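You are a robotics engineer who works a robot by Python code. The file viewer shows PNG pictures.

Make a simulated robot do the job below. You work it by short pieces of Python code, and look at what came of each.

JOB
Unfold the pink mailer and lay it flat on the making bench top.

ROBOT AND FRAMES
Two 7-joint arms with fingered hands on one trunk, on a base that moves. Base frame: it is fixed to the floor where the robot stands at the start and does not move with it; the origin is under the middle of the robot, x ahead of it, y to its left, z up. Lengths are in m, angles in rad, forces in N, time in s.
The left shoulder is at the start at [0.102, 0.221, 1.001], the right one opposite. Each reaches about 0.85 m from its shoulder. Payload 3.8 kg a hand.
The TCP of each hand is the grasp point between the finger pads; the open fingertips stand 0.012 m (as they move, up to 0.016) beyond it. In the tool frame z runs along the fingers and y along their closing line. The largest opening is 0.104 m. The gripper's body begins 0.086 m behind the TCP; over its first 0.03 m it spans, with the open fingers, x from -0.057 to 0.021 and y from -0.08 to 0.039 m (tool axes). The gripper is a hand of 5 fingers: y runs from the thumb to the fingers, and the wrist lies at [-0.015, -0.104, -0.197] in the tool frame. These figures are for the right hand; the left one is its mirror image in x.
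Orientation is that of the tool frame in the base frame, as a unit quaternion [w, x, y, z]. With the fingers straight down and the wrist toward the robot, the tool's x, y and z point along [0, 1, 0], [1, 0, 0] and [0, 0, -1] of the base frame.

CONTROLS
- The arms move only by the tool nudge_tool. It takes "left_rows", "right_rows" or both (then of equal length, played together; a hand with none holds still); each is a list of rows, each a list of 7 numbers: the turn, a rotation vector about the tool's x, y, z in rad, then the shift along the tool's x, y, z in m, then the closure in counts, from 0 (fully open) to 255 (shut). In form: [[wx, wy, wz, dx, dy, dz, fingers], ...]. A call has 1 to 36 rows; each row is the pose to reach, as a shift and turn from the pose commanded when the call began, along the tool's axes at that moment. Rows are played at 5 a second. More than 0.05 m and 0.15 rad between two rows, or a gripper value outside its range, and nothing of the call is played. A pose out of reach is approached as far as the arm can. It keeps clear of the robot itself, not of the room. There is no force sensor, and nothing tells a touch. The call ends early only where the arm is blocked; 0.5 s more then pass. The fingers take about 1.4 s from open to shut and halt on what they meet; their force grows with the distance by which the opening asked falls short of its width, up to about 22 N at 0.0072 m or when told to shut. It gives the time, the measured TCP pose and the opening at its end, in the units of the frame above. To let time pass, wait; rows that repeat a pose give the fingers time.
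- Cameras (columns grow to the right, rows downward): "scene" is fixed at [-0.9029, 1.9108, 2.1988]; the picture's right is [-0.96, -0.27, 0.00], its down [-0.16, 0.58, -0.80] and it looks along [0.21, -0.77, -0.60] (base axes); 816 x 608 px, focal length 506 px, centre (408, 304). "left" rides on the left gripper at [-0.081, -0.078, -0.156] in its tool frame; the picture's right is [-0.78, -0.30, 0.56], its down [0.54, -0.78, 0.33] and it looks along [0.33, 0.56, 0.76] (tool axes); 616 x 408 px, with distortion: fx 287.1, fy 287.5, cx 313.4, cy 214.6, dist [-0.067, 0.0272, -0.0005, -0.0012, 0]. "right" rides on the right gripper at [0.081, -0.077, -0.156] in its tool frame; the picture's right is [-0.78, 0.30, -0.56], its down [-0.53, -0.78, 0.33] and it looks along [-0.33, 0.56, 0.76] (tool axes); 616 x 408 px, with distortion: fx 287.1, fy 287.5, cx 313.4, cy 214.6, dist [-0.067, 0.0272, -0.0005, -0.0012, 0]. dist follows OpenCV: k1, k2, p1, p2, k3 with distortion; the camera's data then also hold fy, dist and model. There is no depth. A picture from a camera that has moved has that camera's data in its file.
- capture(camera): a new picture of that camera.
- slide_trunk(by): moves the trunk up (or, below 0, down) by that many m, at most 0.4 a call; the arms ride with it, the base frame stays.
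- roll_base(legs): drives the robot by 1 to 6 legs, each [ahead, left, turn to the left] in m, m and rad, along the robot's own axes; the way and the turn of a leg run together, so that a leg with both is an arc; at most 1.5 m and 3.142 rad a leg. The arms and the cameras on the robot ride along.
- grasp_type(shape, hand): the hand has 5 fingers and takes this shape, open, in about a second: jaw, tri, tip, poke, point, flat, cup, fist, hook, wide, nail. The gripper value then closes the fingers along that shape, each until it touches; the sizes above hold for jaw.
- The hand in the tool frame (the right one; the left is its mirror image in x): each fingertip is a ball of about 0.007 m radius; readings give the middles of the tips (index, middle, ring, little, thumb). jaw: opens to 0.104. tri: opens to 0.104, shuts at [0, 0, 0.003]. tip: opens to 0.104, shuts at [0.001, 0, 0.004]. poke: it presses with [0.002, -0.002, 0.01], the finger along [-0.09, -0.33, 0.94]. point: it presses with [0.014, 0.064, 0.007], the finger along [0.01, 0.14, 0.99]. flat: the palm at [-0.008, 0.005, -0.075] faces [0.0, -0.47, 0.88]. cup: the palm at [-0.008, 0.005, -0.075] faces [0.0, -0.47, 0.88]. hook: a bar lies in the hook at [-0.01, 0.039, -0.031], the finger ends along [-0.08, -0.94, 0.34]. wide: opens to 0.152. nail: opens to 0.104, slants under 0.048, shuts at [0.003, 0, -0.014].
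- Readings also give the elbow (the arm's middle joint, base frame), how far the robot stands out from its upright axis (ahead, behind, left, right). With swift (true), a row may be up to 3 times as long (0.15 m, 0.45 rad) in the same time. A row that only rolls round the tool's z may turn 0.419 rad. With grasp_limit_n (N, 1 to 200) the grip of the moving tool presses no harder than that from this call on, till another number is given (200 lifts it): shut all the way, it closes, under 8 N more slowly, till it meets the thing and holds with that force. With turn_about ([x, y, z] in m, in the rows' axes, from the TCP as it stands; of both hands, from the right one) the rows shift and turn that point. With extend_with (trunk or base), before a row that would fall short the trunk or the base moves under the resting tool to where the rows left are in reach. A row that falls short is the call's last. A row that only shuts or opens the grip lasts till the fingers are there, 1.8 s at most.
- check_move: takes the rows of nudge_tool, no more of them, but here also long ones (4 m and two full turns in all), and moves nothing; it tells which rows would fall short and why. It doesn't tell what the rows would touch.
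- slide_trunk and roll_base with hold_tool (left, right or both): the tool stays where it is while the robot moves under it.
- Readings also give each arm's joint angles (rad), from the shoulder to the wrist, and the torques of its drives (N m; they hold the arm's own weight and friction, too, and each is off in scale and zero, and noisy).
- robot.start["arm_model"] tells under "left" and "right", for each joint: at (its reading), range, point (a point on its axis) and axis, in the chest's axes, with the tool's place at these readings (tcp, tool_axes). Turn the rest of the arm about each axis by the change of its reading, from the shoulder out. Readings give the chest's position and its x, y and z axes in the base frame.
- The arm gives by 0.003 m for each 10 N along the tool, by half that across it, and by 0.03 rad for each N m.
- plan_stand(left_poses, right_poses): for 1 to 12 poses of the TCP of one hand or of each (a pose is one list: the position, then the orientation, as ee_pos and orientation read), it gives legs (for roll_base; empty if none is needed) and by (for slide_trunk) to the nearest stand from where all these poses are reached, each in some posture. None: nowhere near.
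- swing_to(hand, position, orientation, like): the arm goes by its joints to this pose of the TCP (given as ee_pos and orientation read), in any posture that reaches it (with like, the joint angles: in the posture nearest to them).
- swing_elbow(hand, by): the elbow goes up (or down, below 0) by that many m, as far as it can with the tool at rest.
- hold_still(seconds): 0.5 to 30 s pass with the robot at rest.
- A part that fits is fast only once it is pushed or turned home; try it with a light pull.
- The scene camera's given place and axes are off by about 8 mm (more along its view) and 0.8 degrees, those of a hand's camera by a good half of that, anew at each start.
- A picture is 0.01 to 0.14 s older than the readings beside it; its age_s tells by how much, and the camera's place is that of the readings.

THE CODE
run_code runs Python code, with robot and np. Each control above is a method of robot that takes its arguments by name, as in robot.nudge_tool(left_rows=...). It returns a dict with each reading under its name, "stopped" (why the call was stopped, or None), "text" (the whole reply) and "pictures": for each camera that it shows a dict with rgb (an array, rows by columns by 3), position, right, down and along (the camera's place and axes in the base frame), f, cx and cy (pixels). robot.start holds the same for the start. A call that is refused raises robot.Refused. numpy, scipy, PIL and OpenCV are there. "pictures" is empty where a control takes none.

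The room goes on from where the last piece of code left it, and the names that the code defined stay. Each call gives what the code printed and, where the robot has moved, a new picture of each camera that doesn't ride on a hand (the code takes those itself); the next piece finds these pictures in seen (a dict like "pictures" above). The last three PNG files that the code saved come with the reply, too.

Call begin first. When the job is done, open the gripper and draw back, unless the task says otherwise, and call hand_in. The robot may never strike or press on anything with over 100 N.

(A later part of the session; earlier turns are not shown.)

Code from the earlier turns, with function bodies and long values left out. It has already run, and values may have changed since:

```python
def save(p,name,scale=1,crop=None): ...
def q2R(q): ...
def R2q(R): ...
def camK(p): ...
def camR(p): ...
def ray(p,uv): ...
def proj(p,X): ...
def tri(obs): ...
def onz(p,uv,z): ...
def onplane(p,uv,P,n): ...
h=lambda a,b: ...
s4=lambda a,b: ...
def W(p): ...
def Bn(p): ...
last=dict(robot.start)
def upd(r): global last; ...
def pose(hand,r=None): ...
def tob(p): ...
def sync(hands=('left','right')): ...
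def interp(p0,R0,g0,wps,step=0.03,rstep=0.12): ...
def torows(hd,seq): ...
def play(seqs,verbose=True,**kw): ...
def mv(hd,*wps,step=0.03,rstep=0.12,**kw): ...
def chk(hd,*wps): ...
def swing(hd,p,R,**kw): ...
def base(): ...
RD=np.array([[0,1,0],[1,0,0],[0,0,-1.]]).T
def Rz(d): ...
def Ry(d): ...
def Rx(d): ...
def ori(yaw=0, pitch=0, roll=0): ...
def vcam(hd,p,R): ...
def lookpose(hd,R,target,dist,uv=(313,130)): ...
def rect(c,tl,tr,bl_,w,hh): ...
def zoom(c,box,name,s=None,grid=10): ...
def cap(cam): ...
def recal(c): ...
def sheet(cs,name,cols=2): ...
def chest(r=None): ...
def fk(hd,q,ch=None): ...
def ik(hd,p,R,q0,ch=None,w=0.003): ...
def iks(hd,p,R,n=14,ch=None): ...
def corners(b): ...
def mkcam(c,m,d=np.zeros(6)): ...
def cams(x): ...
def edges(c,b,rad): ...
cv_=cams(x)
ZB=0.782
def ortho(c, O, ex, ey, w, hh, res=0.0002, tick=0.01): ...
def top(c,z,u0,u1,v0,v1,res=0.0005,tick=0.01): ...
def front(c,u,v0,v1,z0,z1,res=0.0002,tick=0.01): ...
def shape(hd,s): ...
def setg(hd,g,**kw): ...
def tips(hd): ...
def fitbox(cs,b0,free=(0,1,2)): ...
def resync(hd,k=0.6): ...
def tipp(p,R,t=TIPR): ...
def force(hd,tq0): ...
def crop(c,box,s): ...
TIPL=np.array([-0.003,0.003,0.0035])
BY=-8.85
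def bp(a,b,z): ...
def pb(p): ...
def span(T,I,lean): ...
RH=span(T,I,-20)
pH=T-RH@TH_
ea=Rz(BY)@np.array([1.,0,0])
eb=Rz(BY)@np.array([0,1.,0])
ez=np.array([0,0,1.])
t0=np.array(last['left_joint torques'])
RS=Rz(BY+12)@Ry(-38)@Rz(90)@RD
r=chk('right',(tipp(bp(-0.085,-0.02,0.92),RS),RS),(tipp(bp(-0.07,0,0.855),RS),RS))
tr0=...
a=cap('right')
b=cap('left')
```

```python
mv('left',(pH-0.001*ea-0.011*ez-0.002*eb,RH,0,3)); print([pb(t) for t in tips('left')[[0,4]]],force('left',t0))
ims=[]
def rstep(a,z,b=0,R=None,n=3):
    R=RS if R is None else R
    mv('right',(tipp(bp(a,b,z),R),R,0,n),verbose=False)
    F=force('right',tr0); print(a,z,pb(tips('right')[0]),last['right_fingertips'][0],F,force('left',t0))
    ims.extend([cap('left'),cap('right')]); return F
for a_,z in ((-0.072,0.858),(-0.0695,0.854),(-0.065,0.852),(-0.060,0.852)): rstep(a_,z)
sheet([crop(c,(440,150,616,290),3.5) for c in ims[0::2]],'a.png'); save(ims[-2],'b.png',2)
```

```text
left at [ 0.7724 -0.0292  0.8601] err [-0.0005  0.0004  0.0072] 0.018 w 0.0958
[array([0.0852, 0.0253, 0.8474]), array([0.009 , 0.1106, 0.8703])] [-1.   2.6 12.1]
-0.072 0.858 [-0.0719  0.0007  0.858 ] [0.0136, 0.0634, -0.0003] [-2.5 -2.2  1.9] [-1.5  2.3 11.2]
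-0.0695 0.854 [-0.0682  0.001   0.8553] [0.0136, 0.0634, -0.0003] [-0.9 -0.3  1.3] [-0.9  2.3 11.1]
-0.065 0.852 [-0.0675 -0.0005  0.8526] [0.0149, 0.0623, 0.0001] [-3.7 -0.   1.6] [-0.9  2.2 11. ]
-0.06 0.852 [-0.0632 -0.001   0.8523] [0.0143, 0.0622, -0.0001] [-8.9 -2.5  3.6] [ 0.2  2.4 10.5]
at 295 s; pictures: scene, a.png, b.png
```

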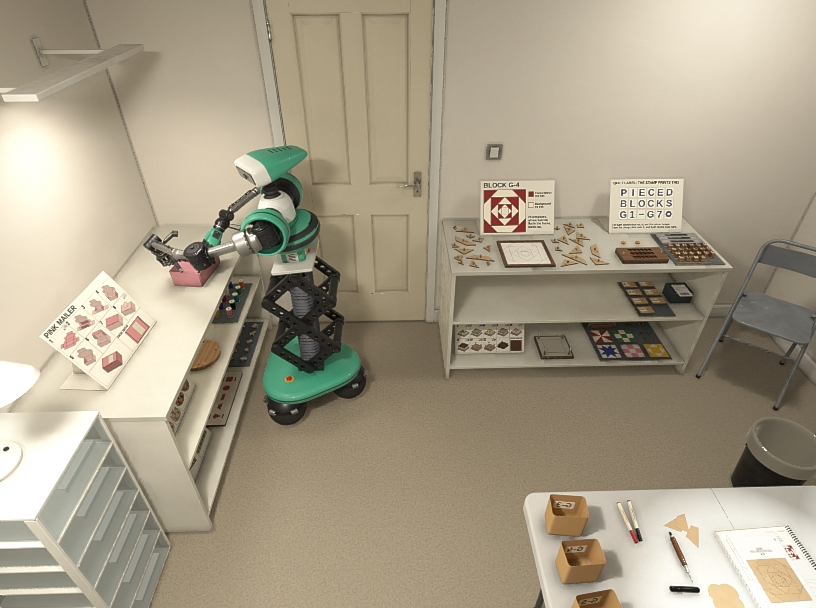

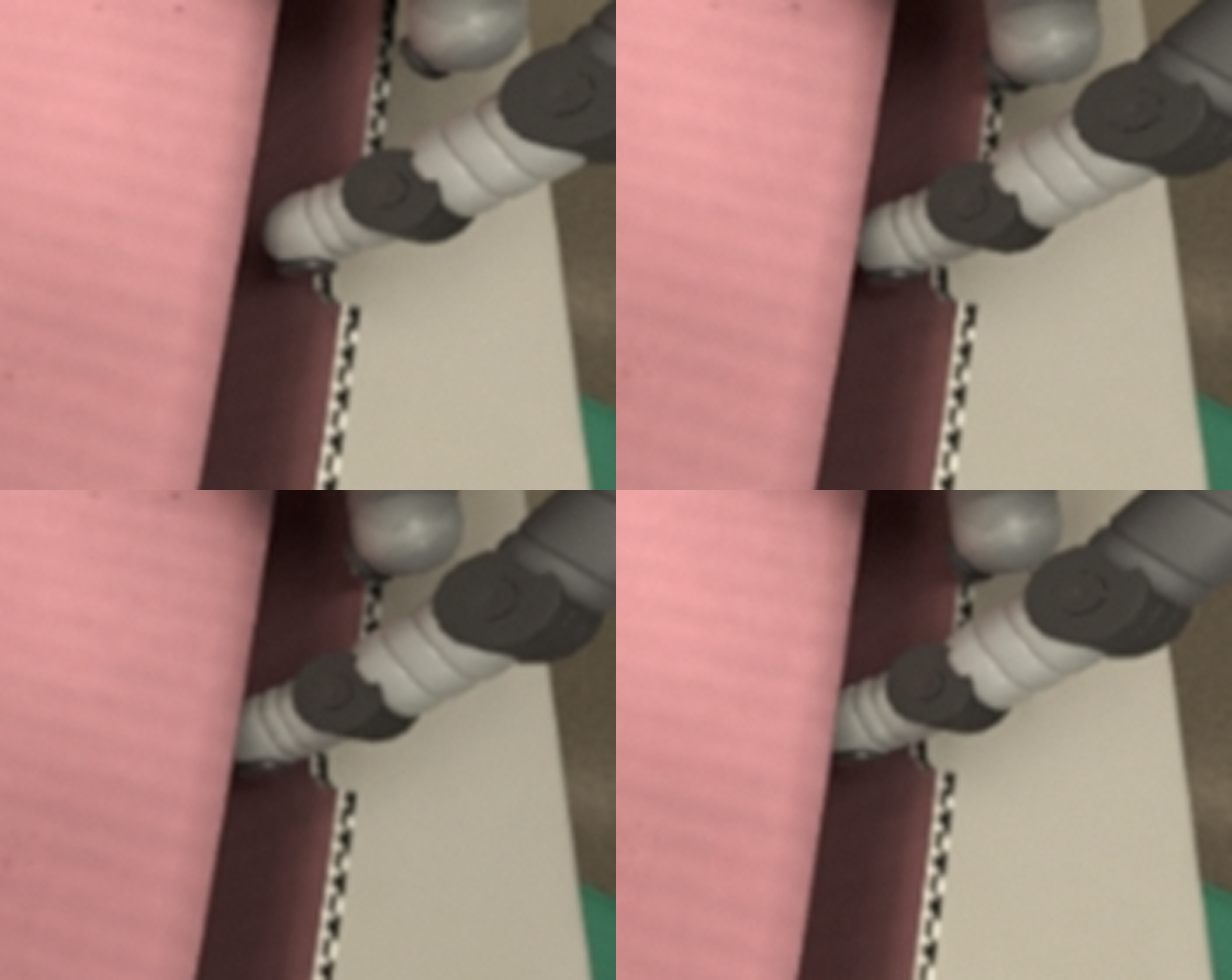

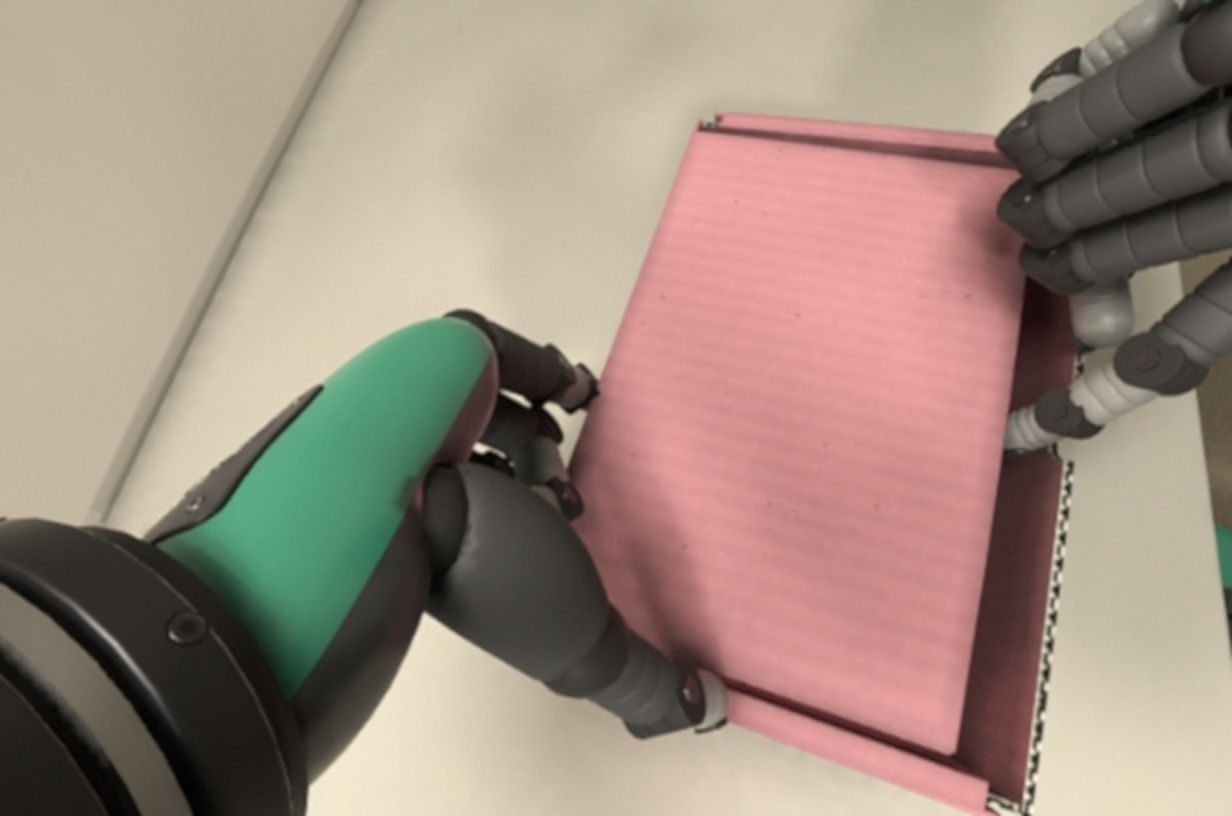

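```python
ims=[]
for a_,z in ((-0.059,0.856),(-0.0585,0.861),(-0.058,0.867),(-0.057,0.874)): rstep(a_,z)
sheet([crop(c,(340,40,616,408),1.8) for c in ims[0::2]],'a.png'); sheet(ims[1::2],'b.png')
```

```text
-0.059 0.856 [-0.0624  0.0004  0.8548] [0.0148, 0.063, -0.0005] [-8.6 -1.3 -0.9] [ 4.9 -0.3 11.3]
-0.0585 0.861 [-0.0615 -0.001   0.8599] [0.014, 0.0622, 0.0001] [-8.3 -0.  -1.1] [ 6.3 -0.2 10.5]
-0.058 0.867 [-0.0606 -0.0014  0.8652] [0.0141, 0.0621, -0.0005] [-9.6 -2.2  0. ] [ 5.6 -0.1 10.6]
-0.057 0.874 [-0.0618 -0.      0.8729] [0.0143, 0.0627, 0.0] [-11.   -2.1  -0.1] [ 6.3 -0.  11.3]
at 304 s; pictures: scene, a.png, b.png
```

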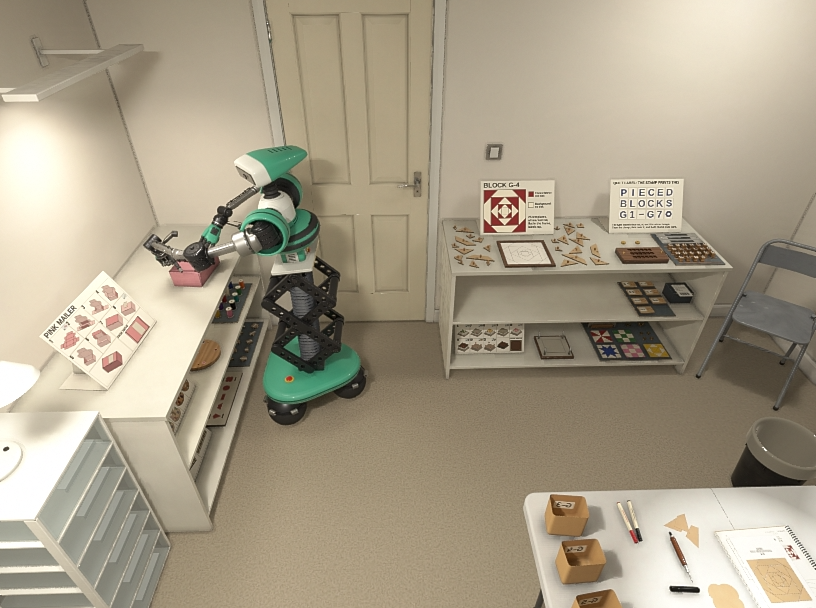

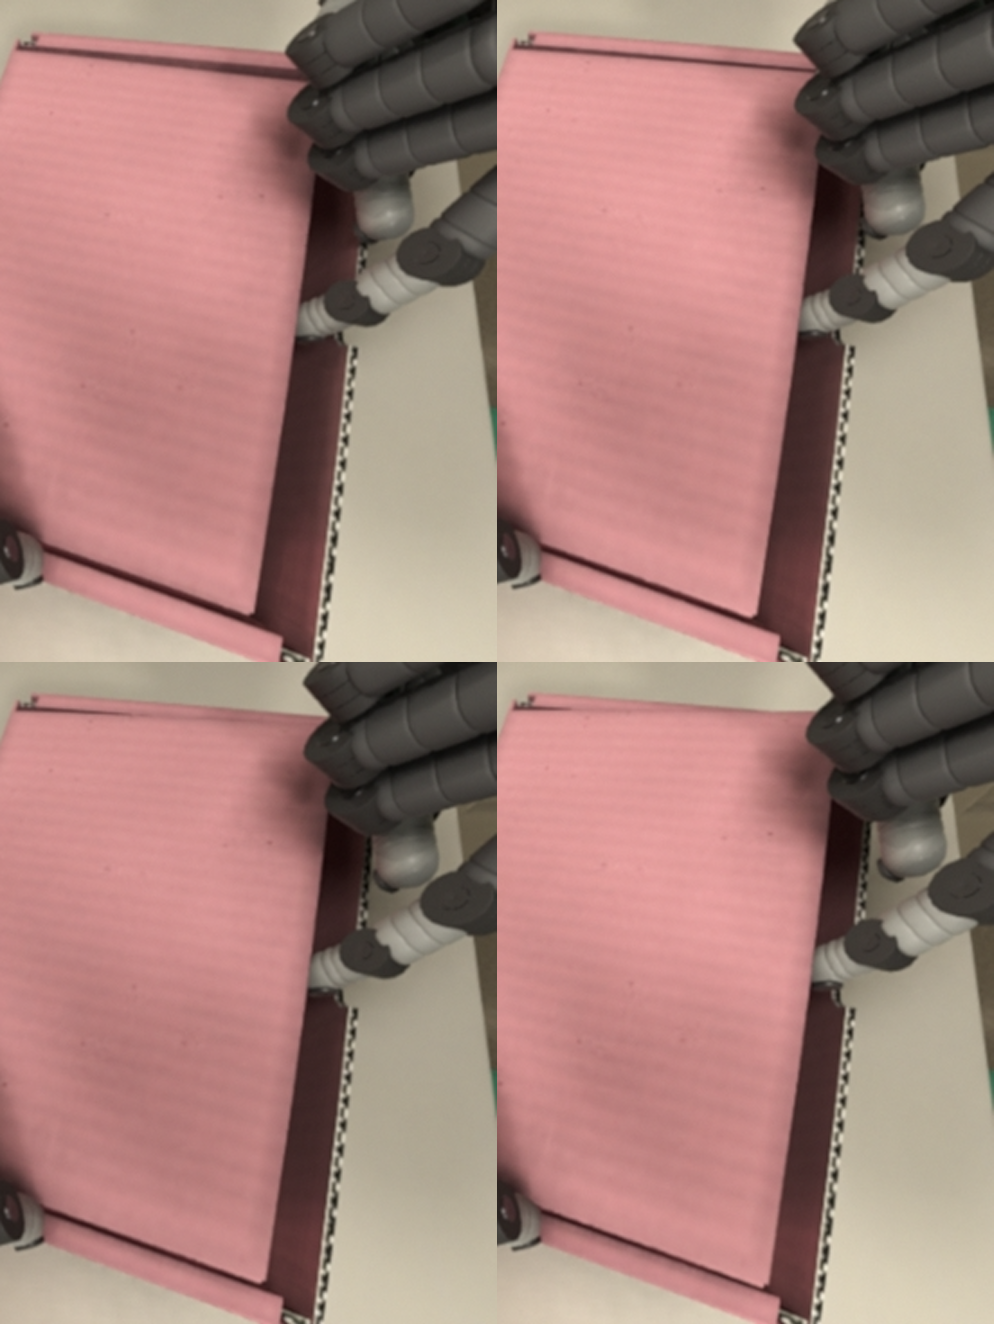

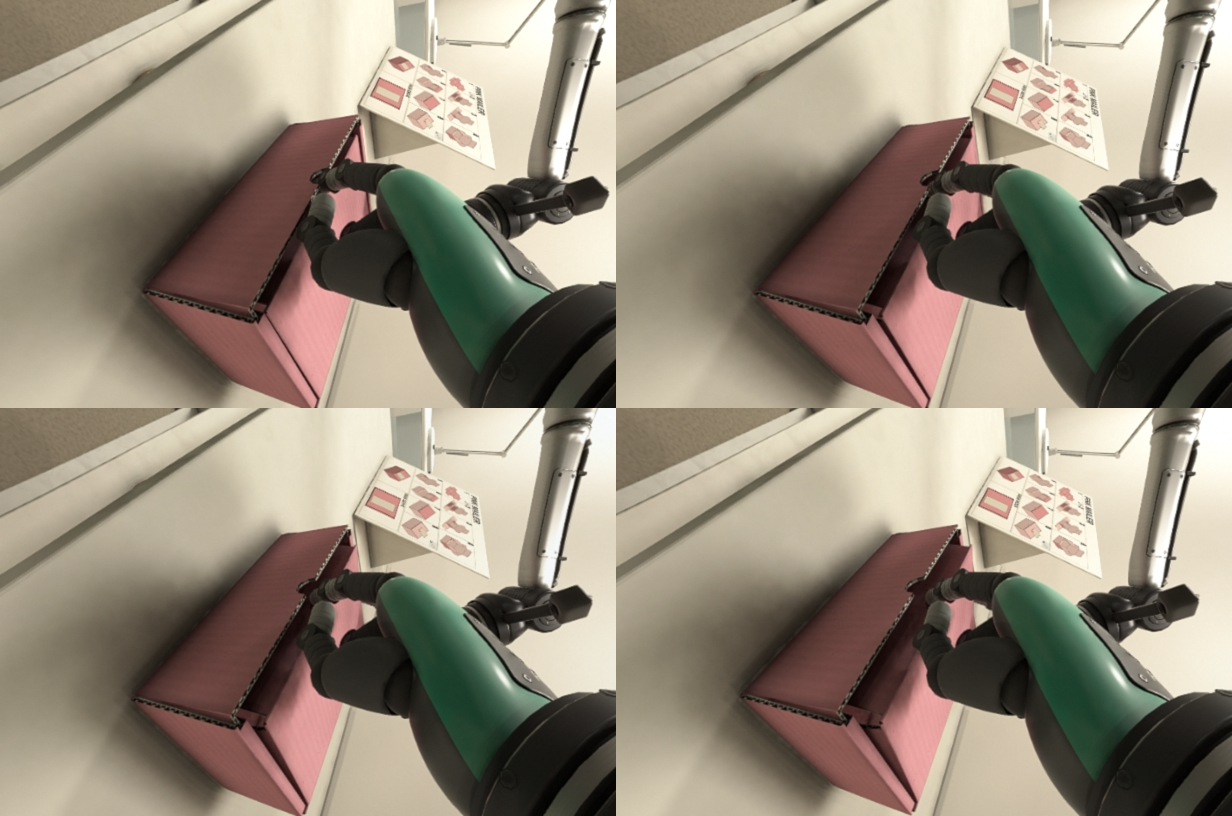

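```python
ims=[]
for th in (10,14,18,22):
    F=rstep(round(0.077-0.1355*np.cos(np.radians(th)),4),round(0.860+0.1355*np.sin(np.radians(th)),4),n=4)
    if F[2]<-6: break
sheet(ims,'b.png')
```

```text
-0.0564 0.8835 [-0.0587  0.0016  0.8826] [0.0137, 0.0636, 0.0] [-11.6  -1.8   1.4] [ 5.7  1.5 10.8]
-0.0545 0.8928 [-0.0589 -0.0006  0.8902] [0.0145, 0.0621, -0.0004] [-10.5  -0.6   1. ] [ 6.2  0.5 10.3]
-0.0519 0.9019 [-0.0557  0.0014  0.9007] [0.0137, 0.063, -0.0005] [-10.8  -0.7   1.4] [ 5.9  0.8 10.1]
-0.0486 0.9108 [-0.0524  0.0009  0.9102] [0.0137, 0.063, -0.0005] [-9.9 -0.3  1.4] [ 5.5  0.8 11.3]
at 314 s; pictures: scene, b.png
```

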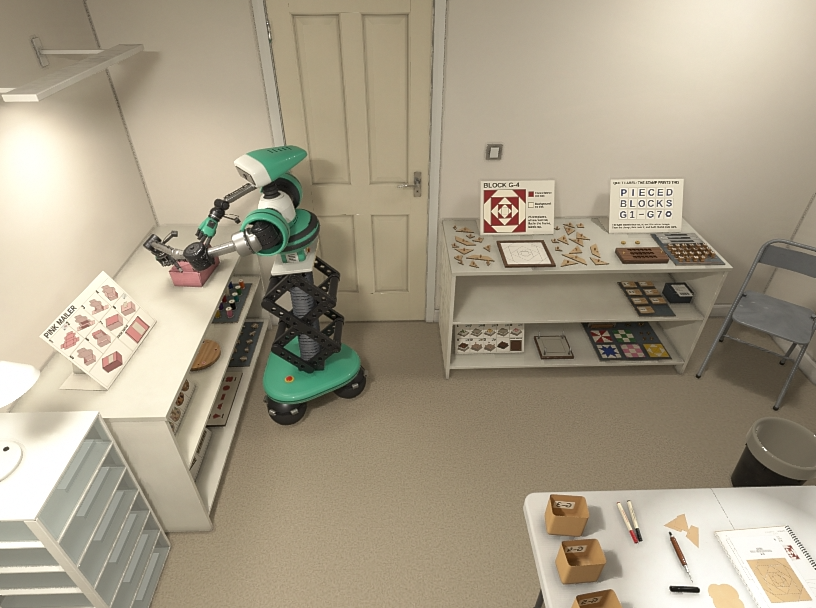

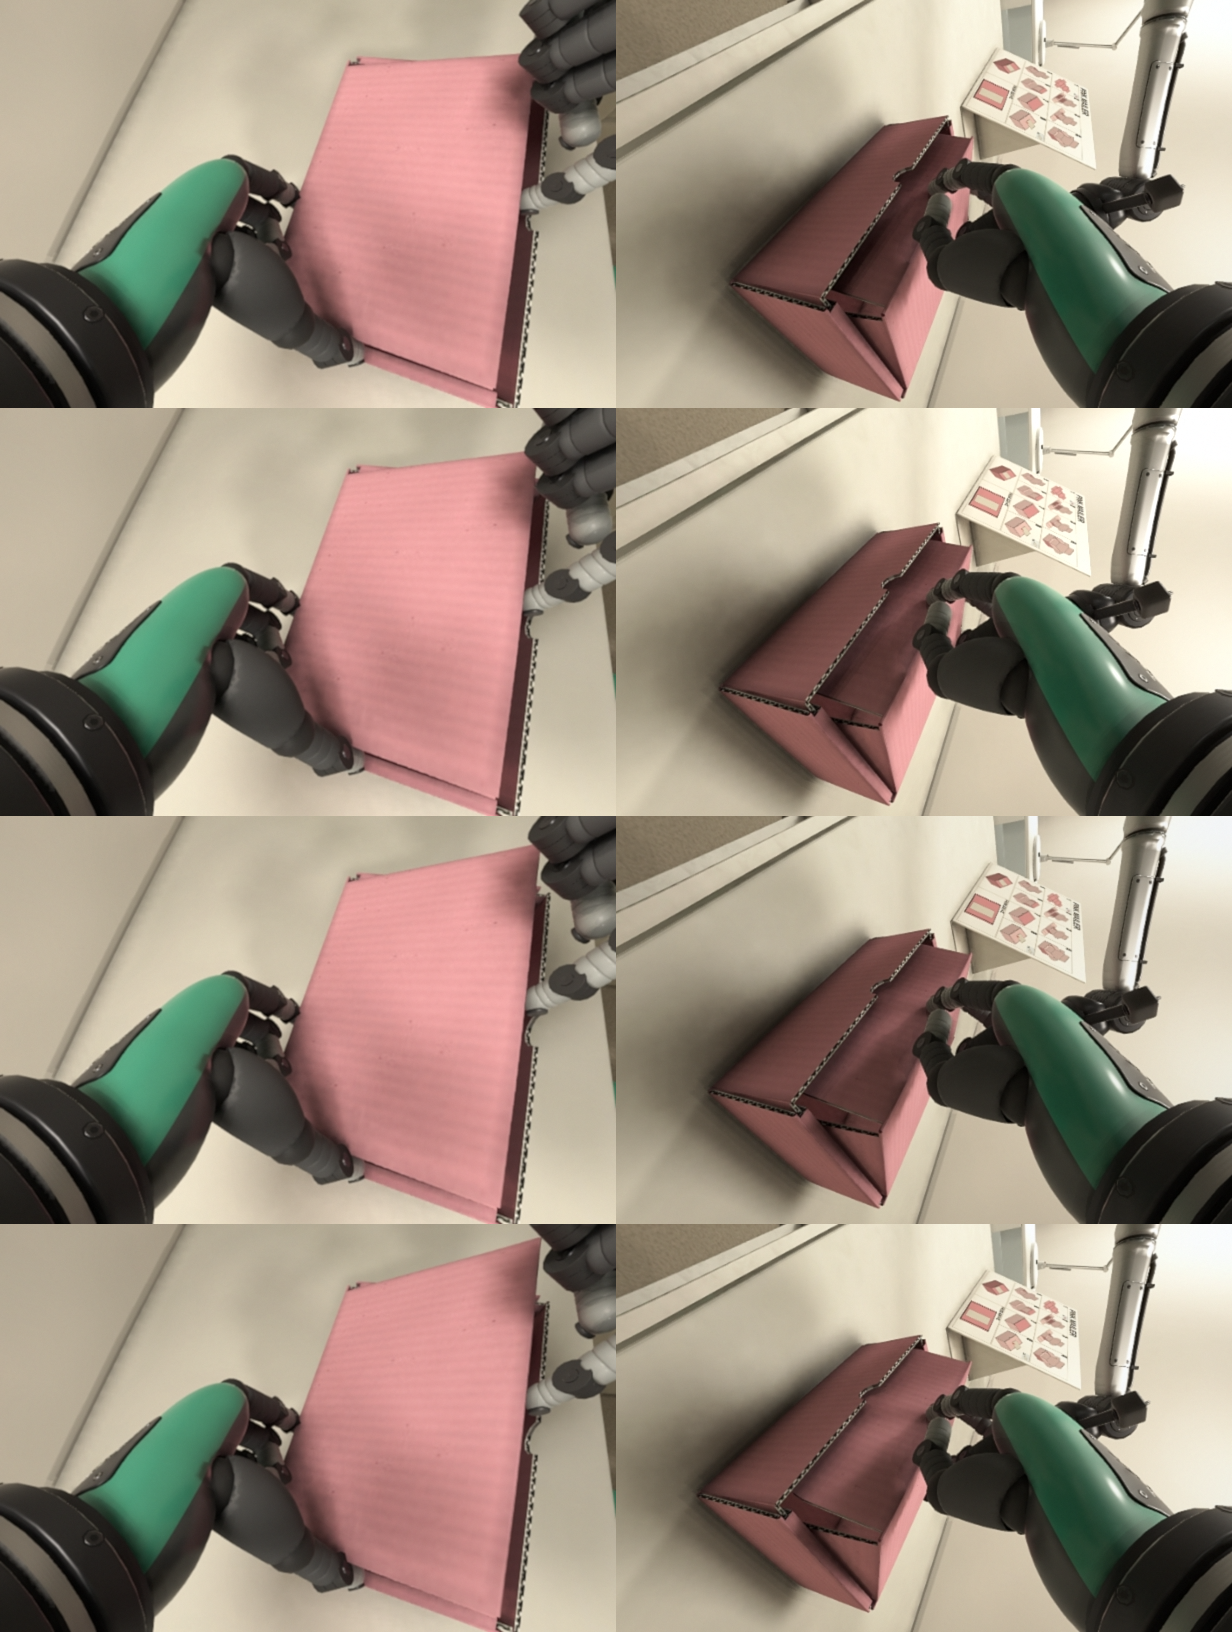

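```python
ims=[]
for th in (26,30,34):
    F=rstep(round(0.077-0.136*np.cos(np.radians(th)),4),round(0.860+0.136*np.sin(np.radians(th)),4),n=4)
    if F[2]<-4: break
sheet(ims,'b.png'); zoom(tob(robot.capture(camera='scene')['pictures']['scene']),(130,200,260,310),'a.png',8)
```

```text
-0.0452 0.9196 [-0.0479 -0.      0.9196] [0.0137, 0.063, -0.0005] [-12.7  -2.2   2.4] [ 6.1  1.8 11.7]
-0.0408 0.928 [-0.0453  0.0011  0.9269] [0.0137, 0.063, -0.0005] [-13.5  -0.8   2.1] [ 6.7  2.4 11.3]
-0.0357 0.9361 [-0.0344 -0.0001  0.9364] [0.0128, 0.0618, 0.0] [-5.2 -2.7  1.2] [ 1.4  0.6 11.2]
a.png origin (130, 200) scale 8
at 323 s; pictures: scene, b.png, a.png
```

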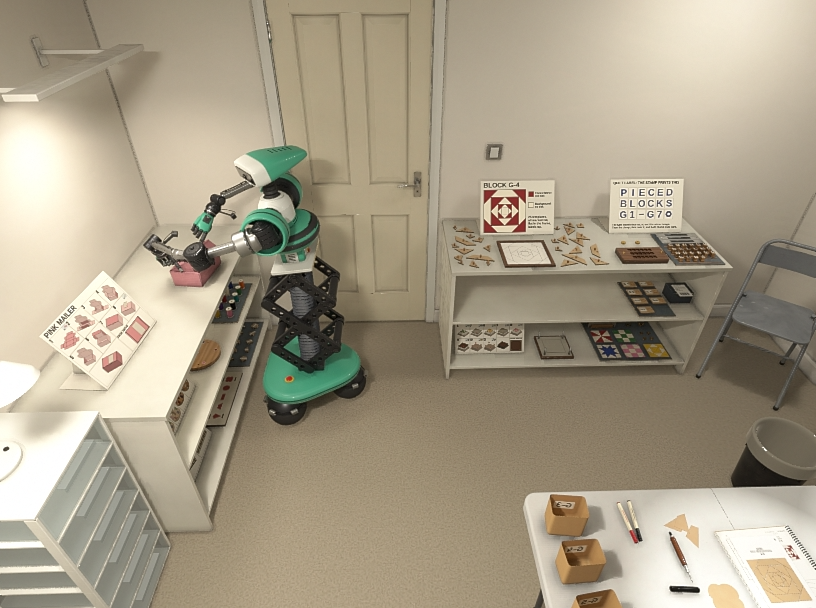

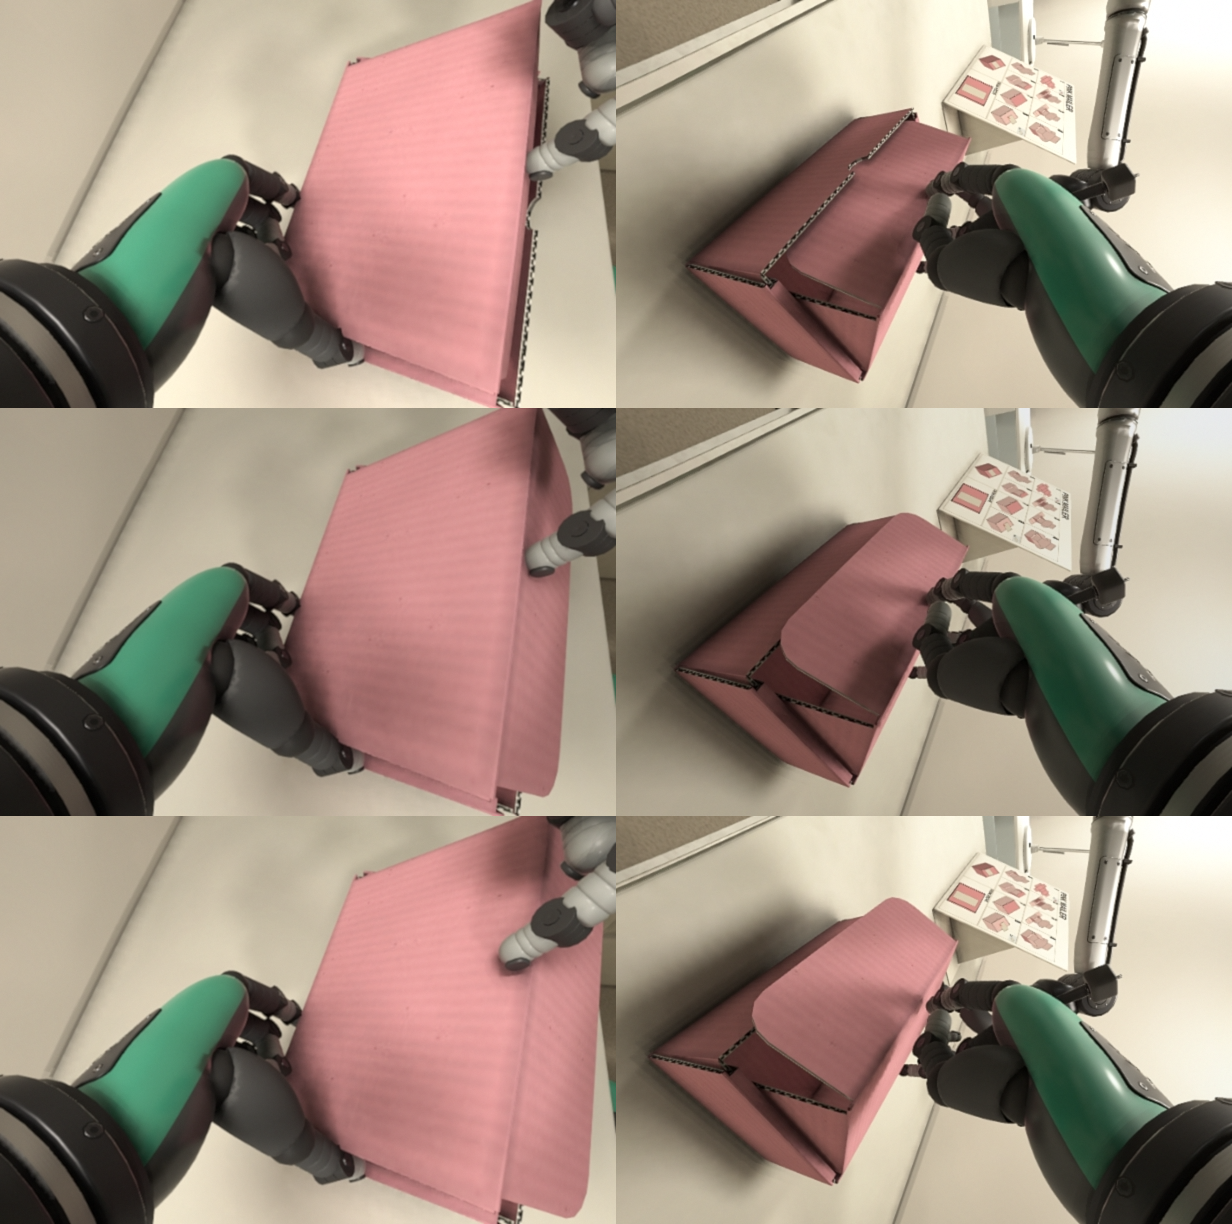

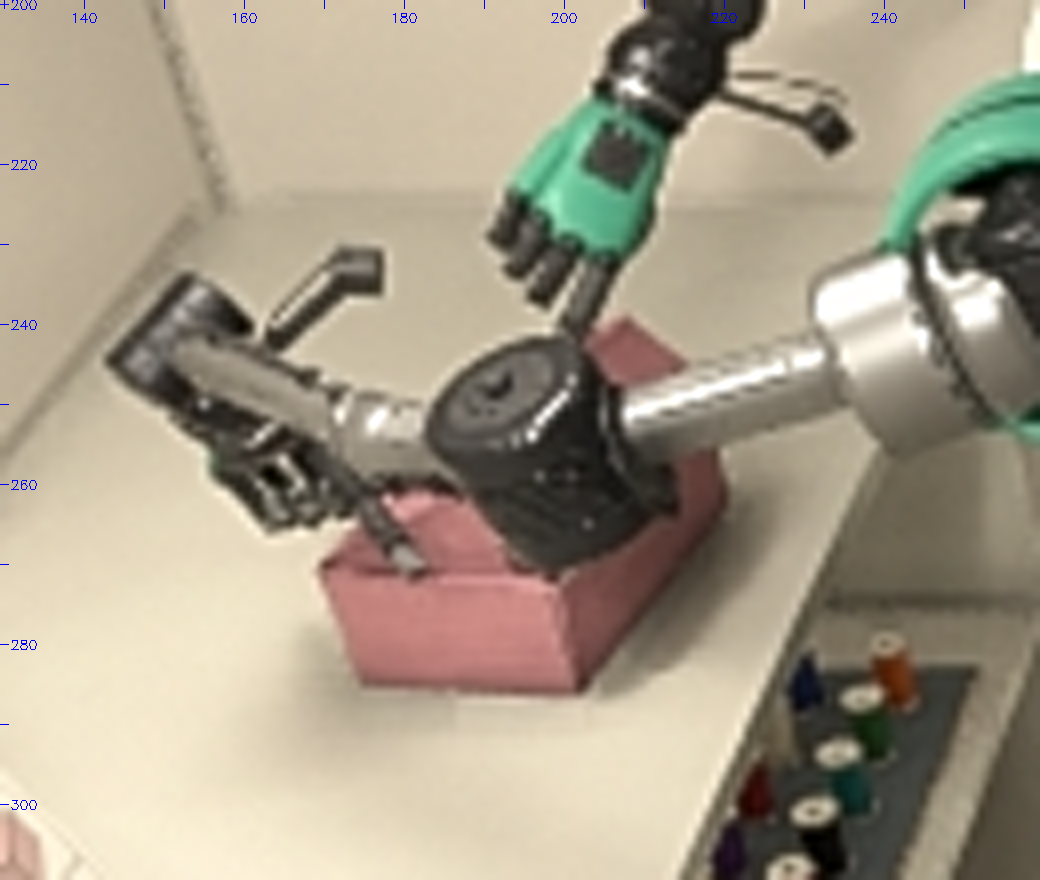

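```python
mv('right',(tipp(bp(-0.05,0,0.96),RS),RS,0),(tipp(bp(-0.08,-0.06,0.99),RS),RS,0),step=0.012)
mv('left',(pH+0.004*ea+0.006*ez+0.002*eb,RH,0,4),(pH+0.02*ea+0.03*ez+0.03*eb,RH,0,4),(pH+0.0*ea+0.09*ez+0.10*eb,RH,0,5)); resync('left')
mv('left',([0.70,0.13,0.97],ori(-45,5,0),0)); resync('left')
mv('right',([0.64,-0.27,0.95],ori(35,20,0),0)); resync('right')
a=cap('right'); b=cap('left'); save(a,'a.png',2); save(b,'b.png',2)
```

```text
right at [ 0.6434 -0.1964  0.997 ] err [ 0.0023  0.0022 -0.0012] 0.004 w 0.0
left at [0.7883 0.0705 0.9567] err [-0.0012 -0.0005  0.0028] 0.004 w 0.0998
left at [0.6987 0.1266 0.9692] err [-0.0013 -0.0034 -0.0008] 0.007 w 0.0998
right at [ 0.6388 -0.2695  0.9486] err [-0.0012  0.0005 -0.0014] 0.005 w 0.0
at 336 s; pictures: scene, a.png, b.png
```

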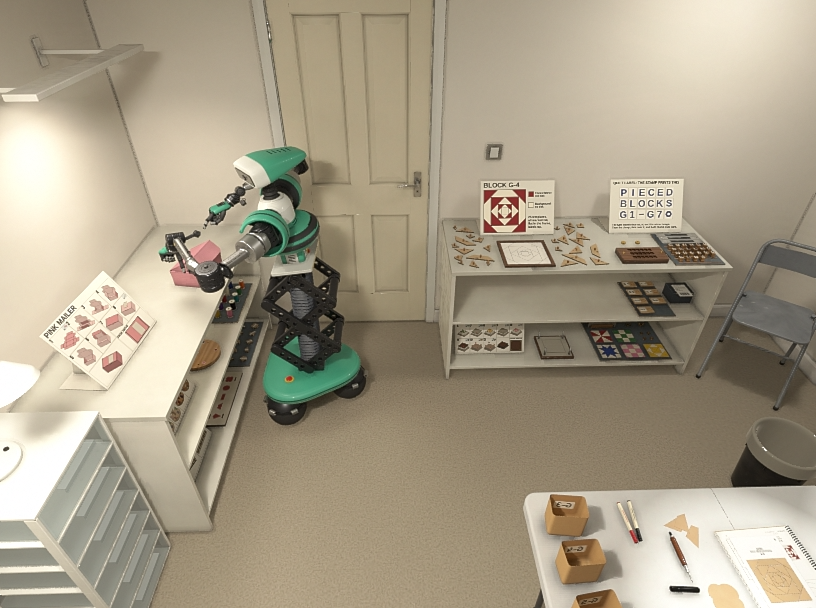

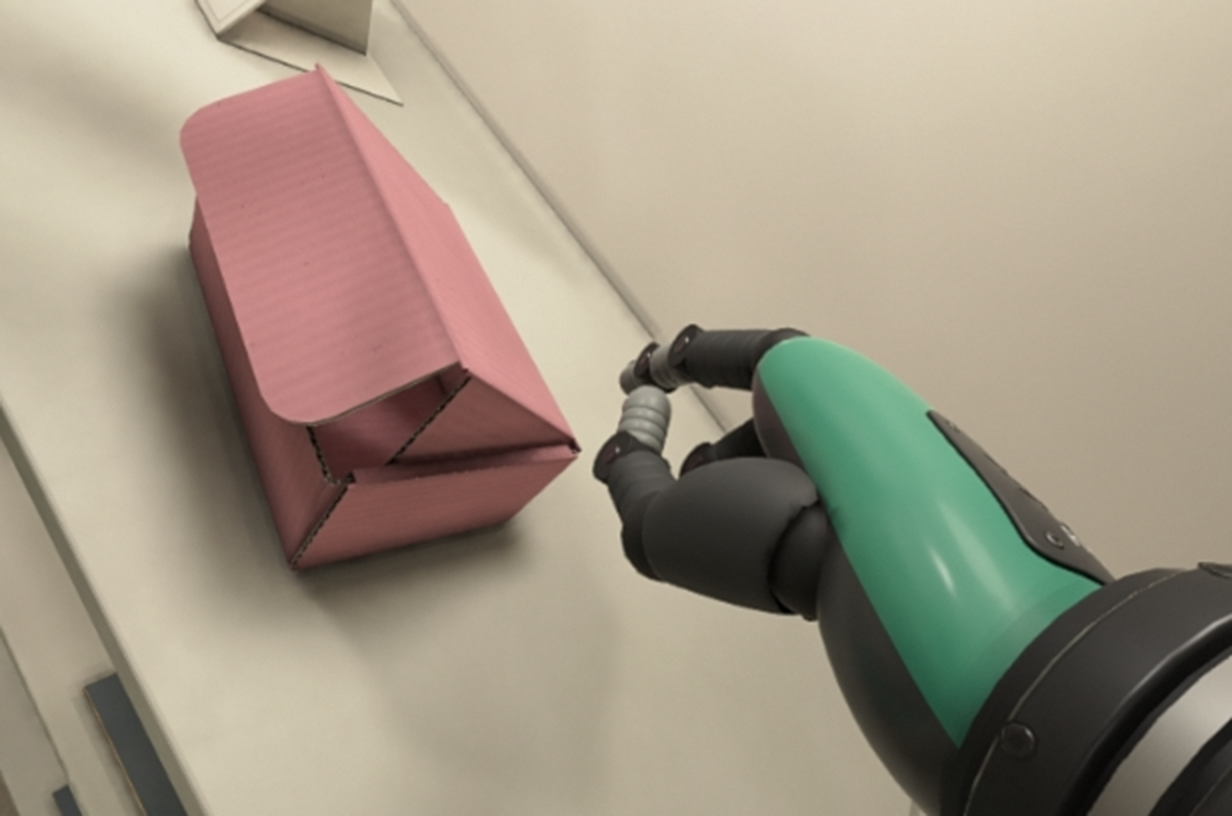

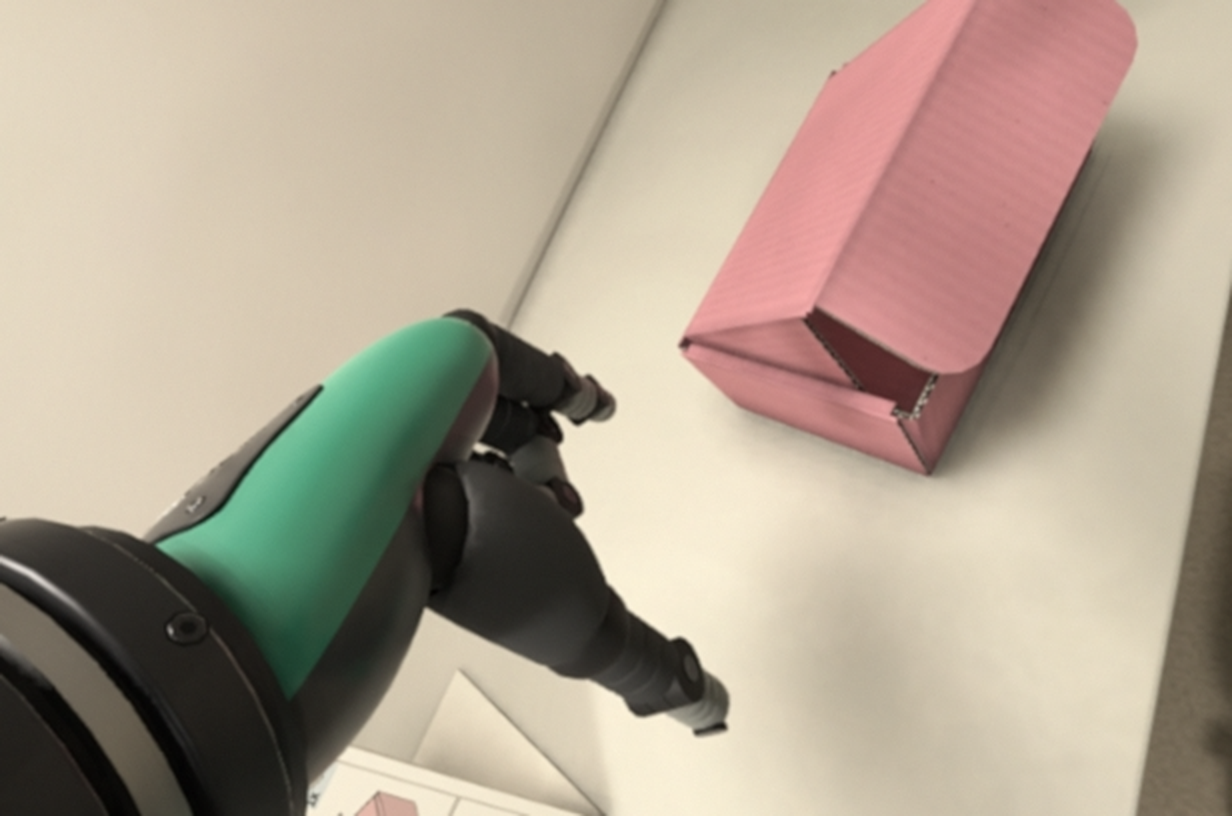

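```python
print('lid FL',tri([(a,h(318,64)),(b,h(807,317))]))
for n,c,uv,z in [('RB',a,h(579,451),0.862),('RF',a,h(352,485),0.862),('RFbot',a,h(294,570),ZB),('RBbot',a,h(505,523),ZB),('LB',b,h(681,346),0.862),('LF',b,h(895,418),0.862),('LFbot',b,h(930,475),ZB),('LBbot',b,h(745,409),ZB)]:
    X=onz(c,uv,z); print(n,X,pb(X))
for n,c,uv,bb in [('lid FR',a,h(468,372),-0.102),('flap hinge R',a,h(458,362),-0.097),('flap edge R',a,h(335,419),-0.097),('flap end R',a,h(262,392),-0.075),('wing R low',a,h(392,462),-0.103),('lid FL',b,h(807,317),0.102),('flap edge L',b,h(925,369),0.097),('flap end L',b,h(988,357),0.075)]:
    X=onplane(c,uv,bp(0,bb,0),eb); print(n,pb(X))
```

```text
lid FL (array([0.6894, 0.0196, 0.9254]), [0.0013, 0.0013])
RB [ 0.7662 -0.211   0.862 ] [ 0.0697 -0.1122  0.862 ]
RF [ 0.6258 -0.1884  0.862 ] [-0.0725 -0.1115  0.862 ]
RFbot [ 0.6255 -0.1891  0.782 ] [-0.0727 -0.1122  0.782 ]
RBbot [ 0.758  -0.2139  0.782 ] [ 0.0621 -0.1164  0.782 ]
LB [0.8021 0.0058 0.862 ] [0.0718 0.1075 0.862 ]
LF [0.6634 0.0344 0.862 ] [-0.0696  0.1144  0.862 ]
LFbot [0.6625 0.0341 0.782 ] [-0.0705  0.114   0.782 ]
LBbot [0.7934 0.0116 0.782 ] [0.0623 0.1119 0.782 ]
lid FR [-0.0453 -0.102   0.9255]
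flap hinge R [-0.0477 -0.097   0.9255]
flap edge R [-0.0848 -0.097   0.8905]
flap end R [-0.1018 -0.075   0.8793]
wing R low [-0.0507 -0.103   0.862 ]
lid FL [-0.0402  0.102   0.9208]
flap edge L [-0.0806  0.097   0.8834]
flap end L [-0.095  0.075  0.861]
at 336 s; pictures: none, as the robot has not moved
```

```python
BX=bp(-0.0012,0.001,0); BY=-9.1
ea=Rz(BY)@np.array([1.,0,0]); eb=Rz(BY)@np.array([0,1.,0])
shape('left','poke')
RP=ori(-25,30,-22)
mv('left',(tipp(bp(-0.06,0.135,0.92),RP,TIPL),RP,0),(tipp(bp(-0.052,0.112,0.885),RP,TIPL),RP,0)); resync('left')
mv('left',(tipp(bp(-0.052,0.1105,0.876),RP,TIPL),RP,0,2)); resync('left',0.4); t0=np.array(last['left_joint torques'])
mv('left',(tipp(bp(-0.052,0.1105,0.863),RP,TIPL),RP,0),step=0.004); print(pb(tips('left')[0]),force('left',t0))
def pol(ph,r,b=0,c=(0.075,0.860)): return bp(c[0]-r*np.cos(np.radians(ph)),b,c[1]+r*np.sin(np.radians(ph)))
RF=ori(20,66,0)
r=chk('right',(tipp(bp(-0.14,-0.08,0.92),ori(25,50,0)),ori(25,50,0)),(tipp(bp(-0.125,-0.02,0.852),RF),RF),(tipp(bp(-0.091,-0.02,0.852),RF),RF),*[(tipp(pol(ph,0.15,-0.02),RF),RF) for ph in (20,40,60)])
a=cap('right'); b=cap('left'); save(a,'a.png',2); save(b,'b.png',2)
```

```text
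left at [0.6779 0.0367 0.8853] err [-0.0004  0.0009 -0.    ] 0.002 w 0.0001
left at [0.6778 0.034  0.8747] err [-0.0003 -0.0003 -0.0016] 0.005 w 0.0001
left at [0.6777 0.035  0.8714] err [-0.0004  0.0007  0.0081] 0.013 w 0.0001
[-0.0552  0.1114  0.8701] [ 0.2 -1.4 10. ]
every row is in reach
right fingertips at the last pose, as now bent (base frame): [[0.711, 0.112, 0.989], [0.662, 0.044, 0.95], [0.667, 0.029, 0.949], [0.67, 0.016, 0.951], [0.679, 0.092, 0.972]]
at 342 s; pictures: scene, a.png, b.png
```

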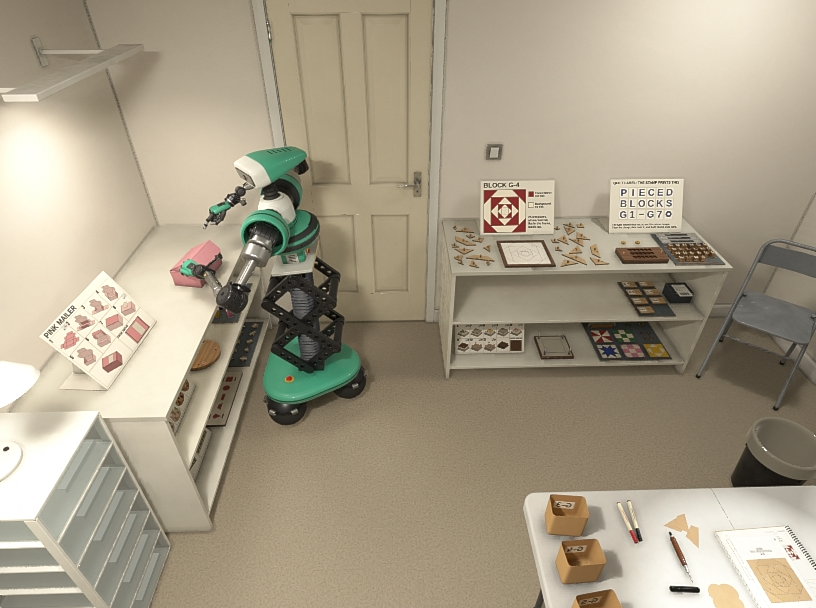

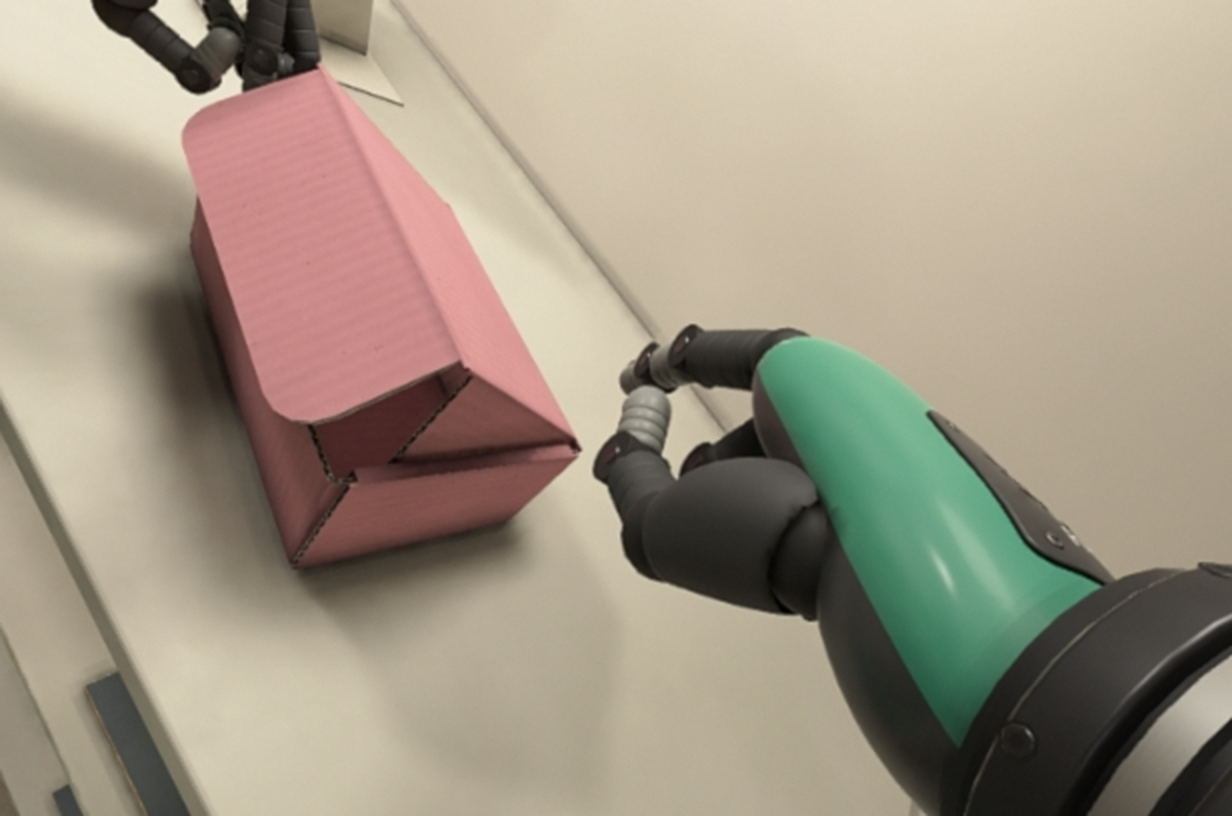

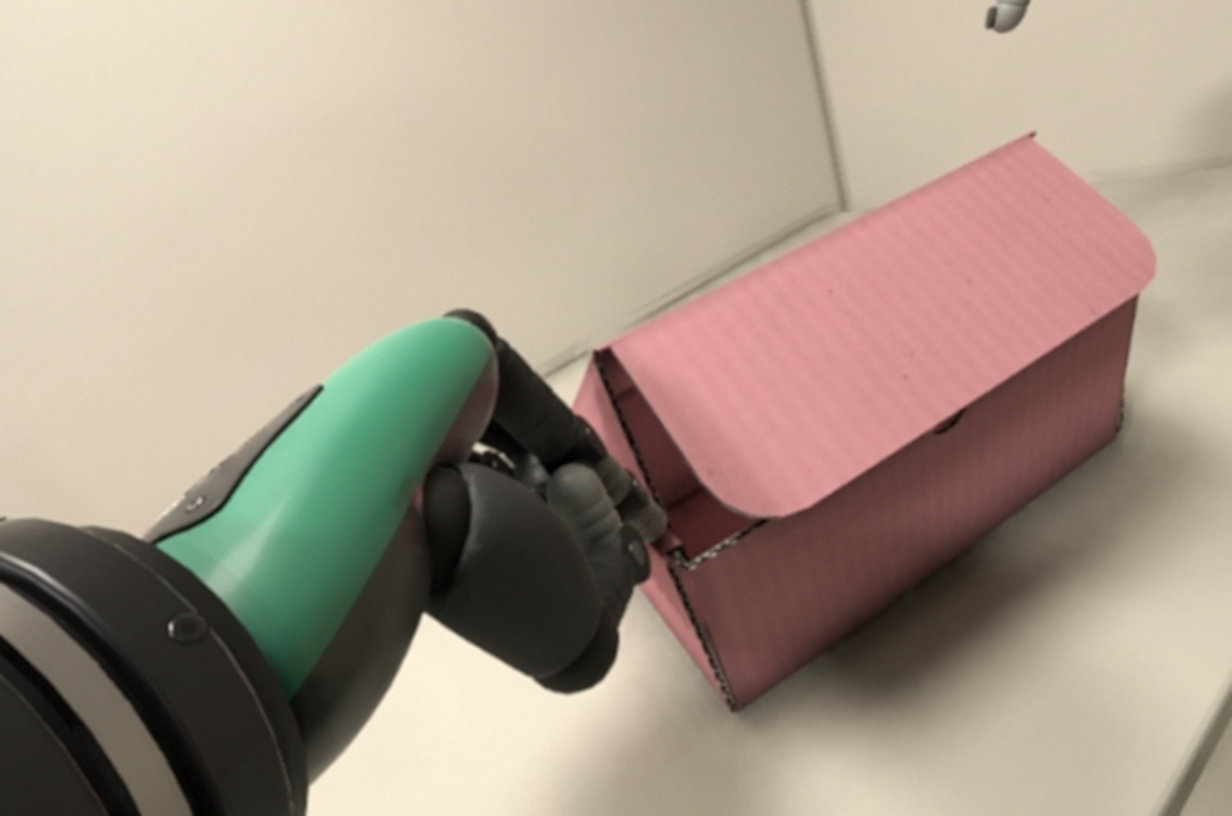

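```python
mv('right',(tipp(bp(-0.13,-0.12,0.97),ori(28,40,0)),ori(28,40,0),0),(tipp(bp(-0.135,-0.05,0.90),RF),RF,0),(tipp(bp(-0.125,-0.02,0.855),RF),RF,0)); resync('right')
mv('right',(tipp(bp(-0.093,-0.02,0.855),RF),RF,0),step=0.008); resync('right',0.4); tr0=np.array(last['right_joint torques'])
print(pb(tips('right')[0]),last['right_joint angles'],Bn(last['right_elbow']))
a=cap('right'); b=cap('left'); save(a,'a.png',2); save(b,'b.png',2)
```

```text
right at [ 0.5798 -0.2435  0.9372] err [ 0.0117 -0.1335  0.14  ] 0.639 w 0.0
clock: 343.3
left_ee_pos: [0.6354, 0.2365, 0.8713]
left_orientation: [0.317, 0.746, 0.585, 0.032]
left_width: 0.0001
left_shape: poke
left_fingertips: [[-0.0021, 0.0012, 0.0025], [0.009, -0.0039, -0.047], [0.0242, -0.0065, -0.055], [0.0368, -0.0083, -0.0624], [-0.0065, -0.0033, -0.0409]]
left_joint angles: [0.667, 0.962, -1.093, 2.101, 0.14, -0.358, 1.173]
left_joint torques: [5.77, 5.33, 2.57, 1.
right at [ 0.5999 -0.1159  0.8005] err [ 0.0002 -0.0009  0.0033] 0.007 w 0.0
[-0.0925 -0.0209  0.8601] [0.902, 0.941, -2.087, 1.894, 1.623, 1.475, -0.77] [ 0.3823 -0.4288  1.0234]
at 349 s; pictures: scene, a.png, b.png
```

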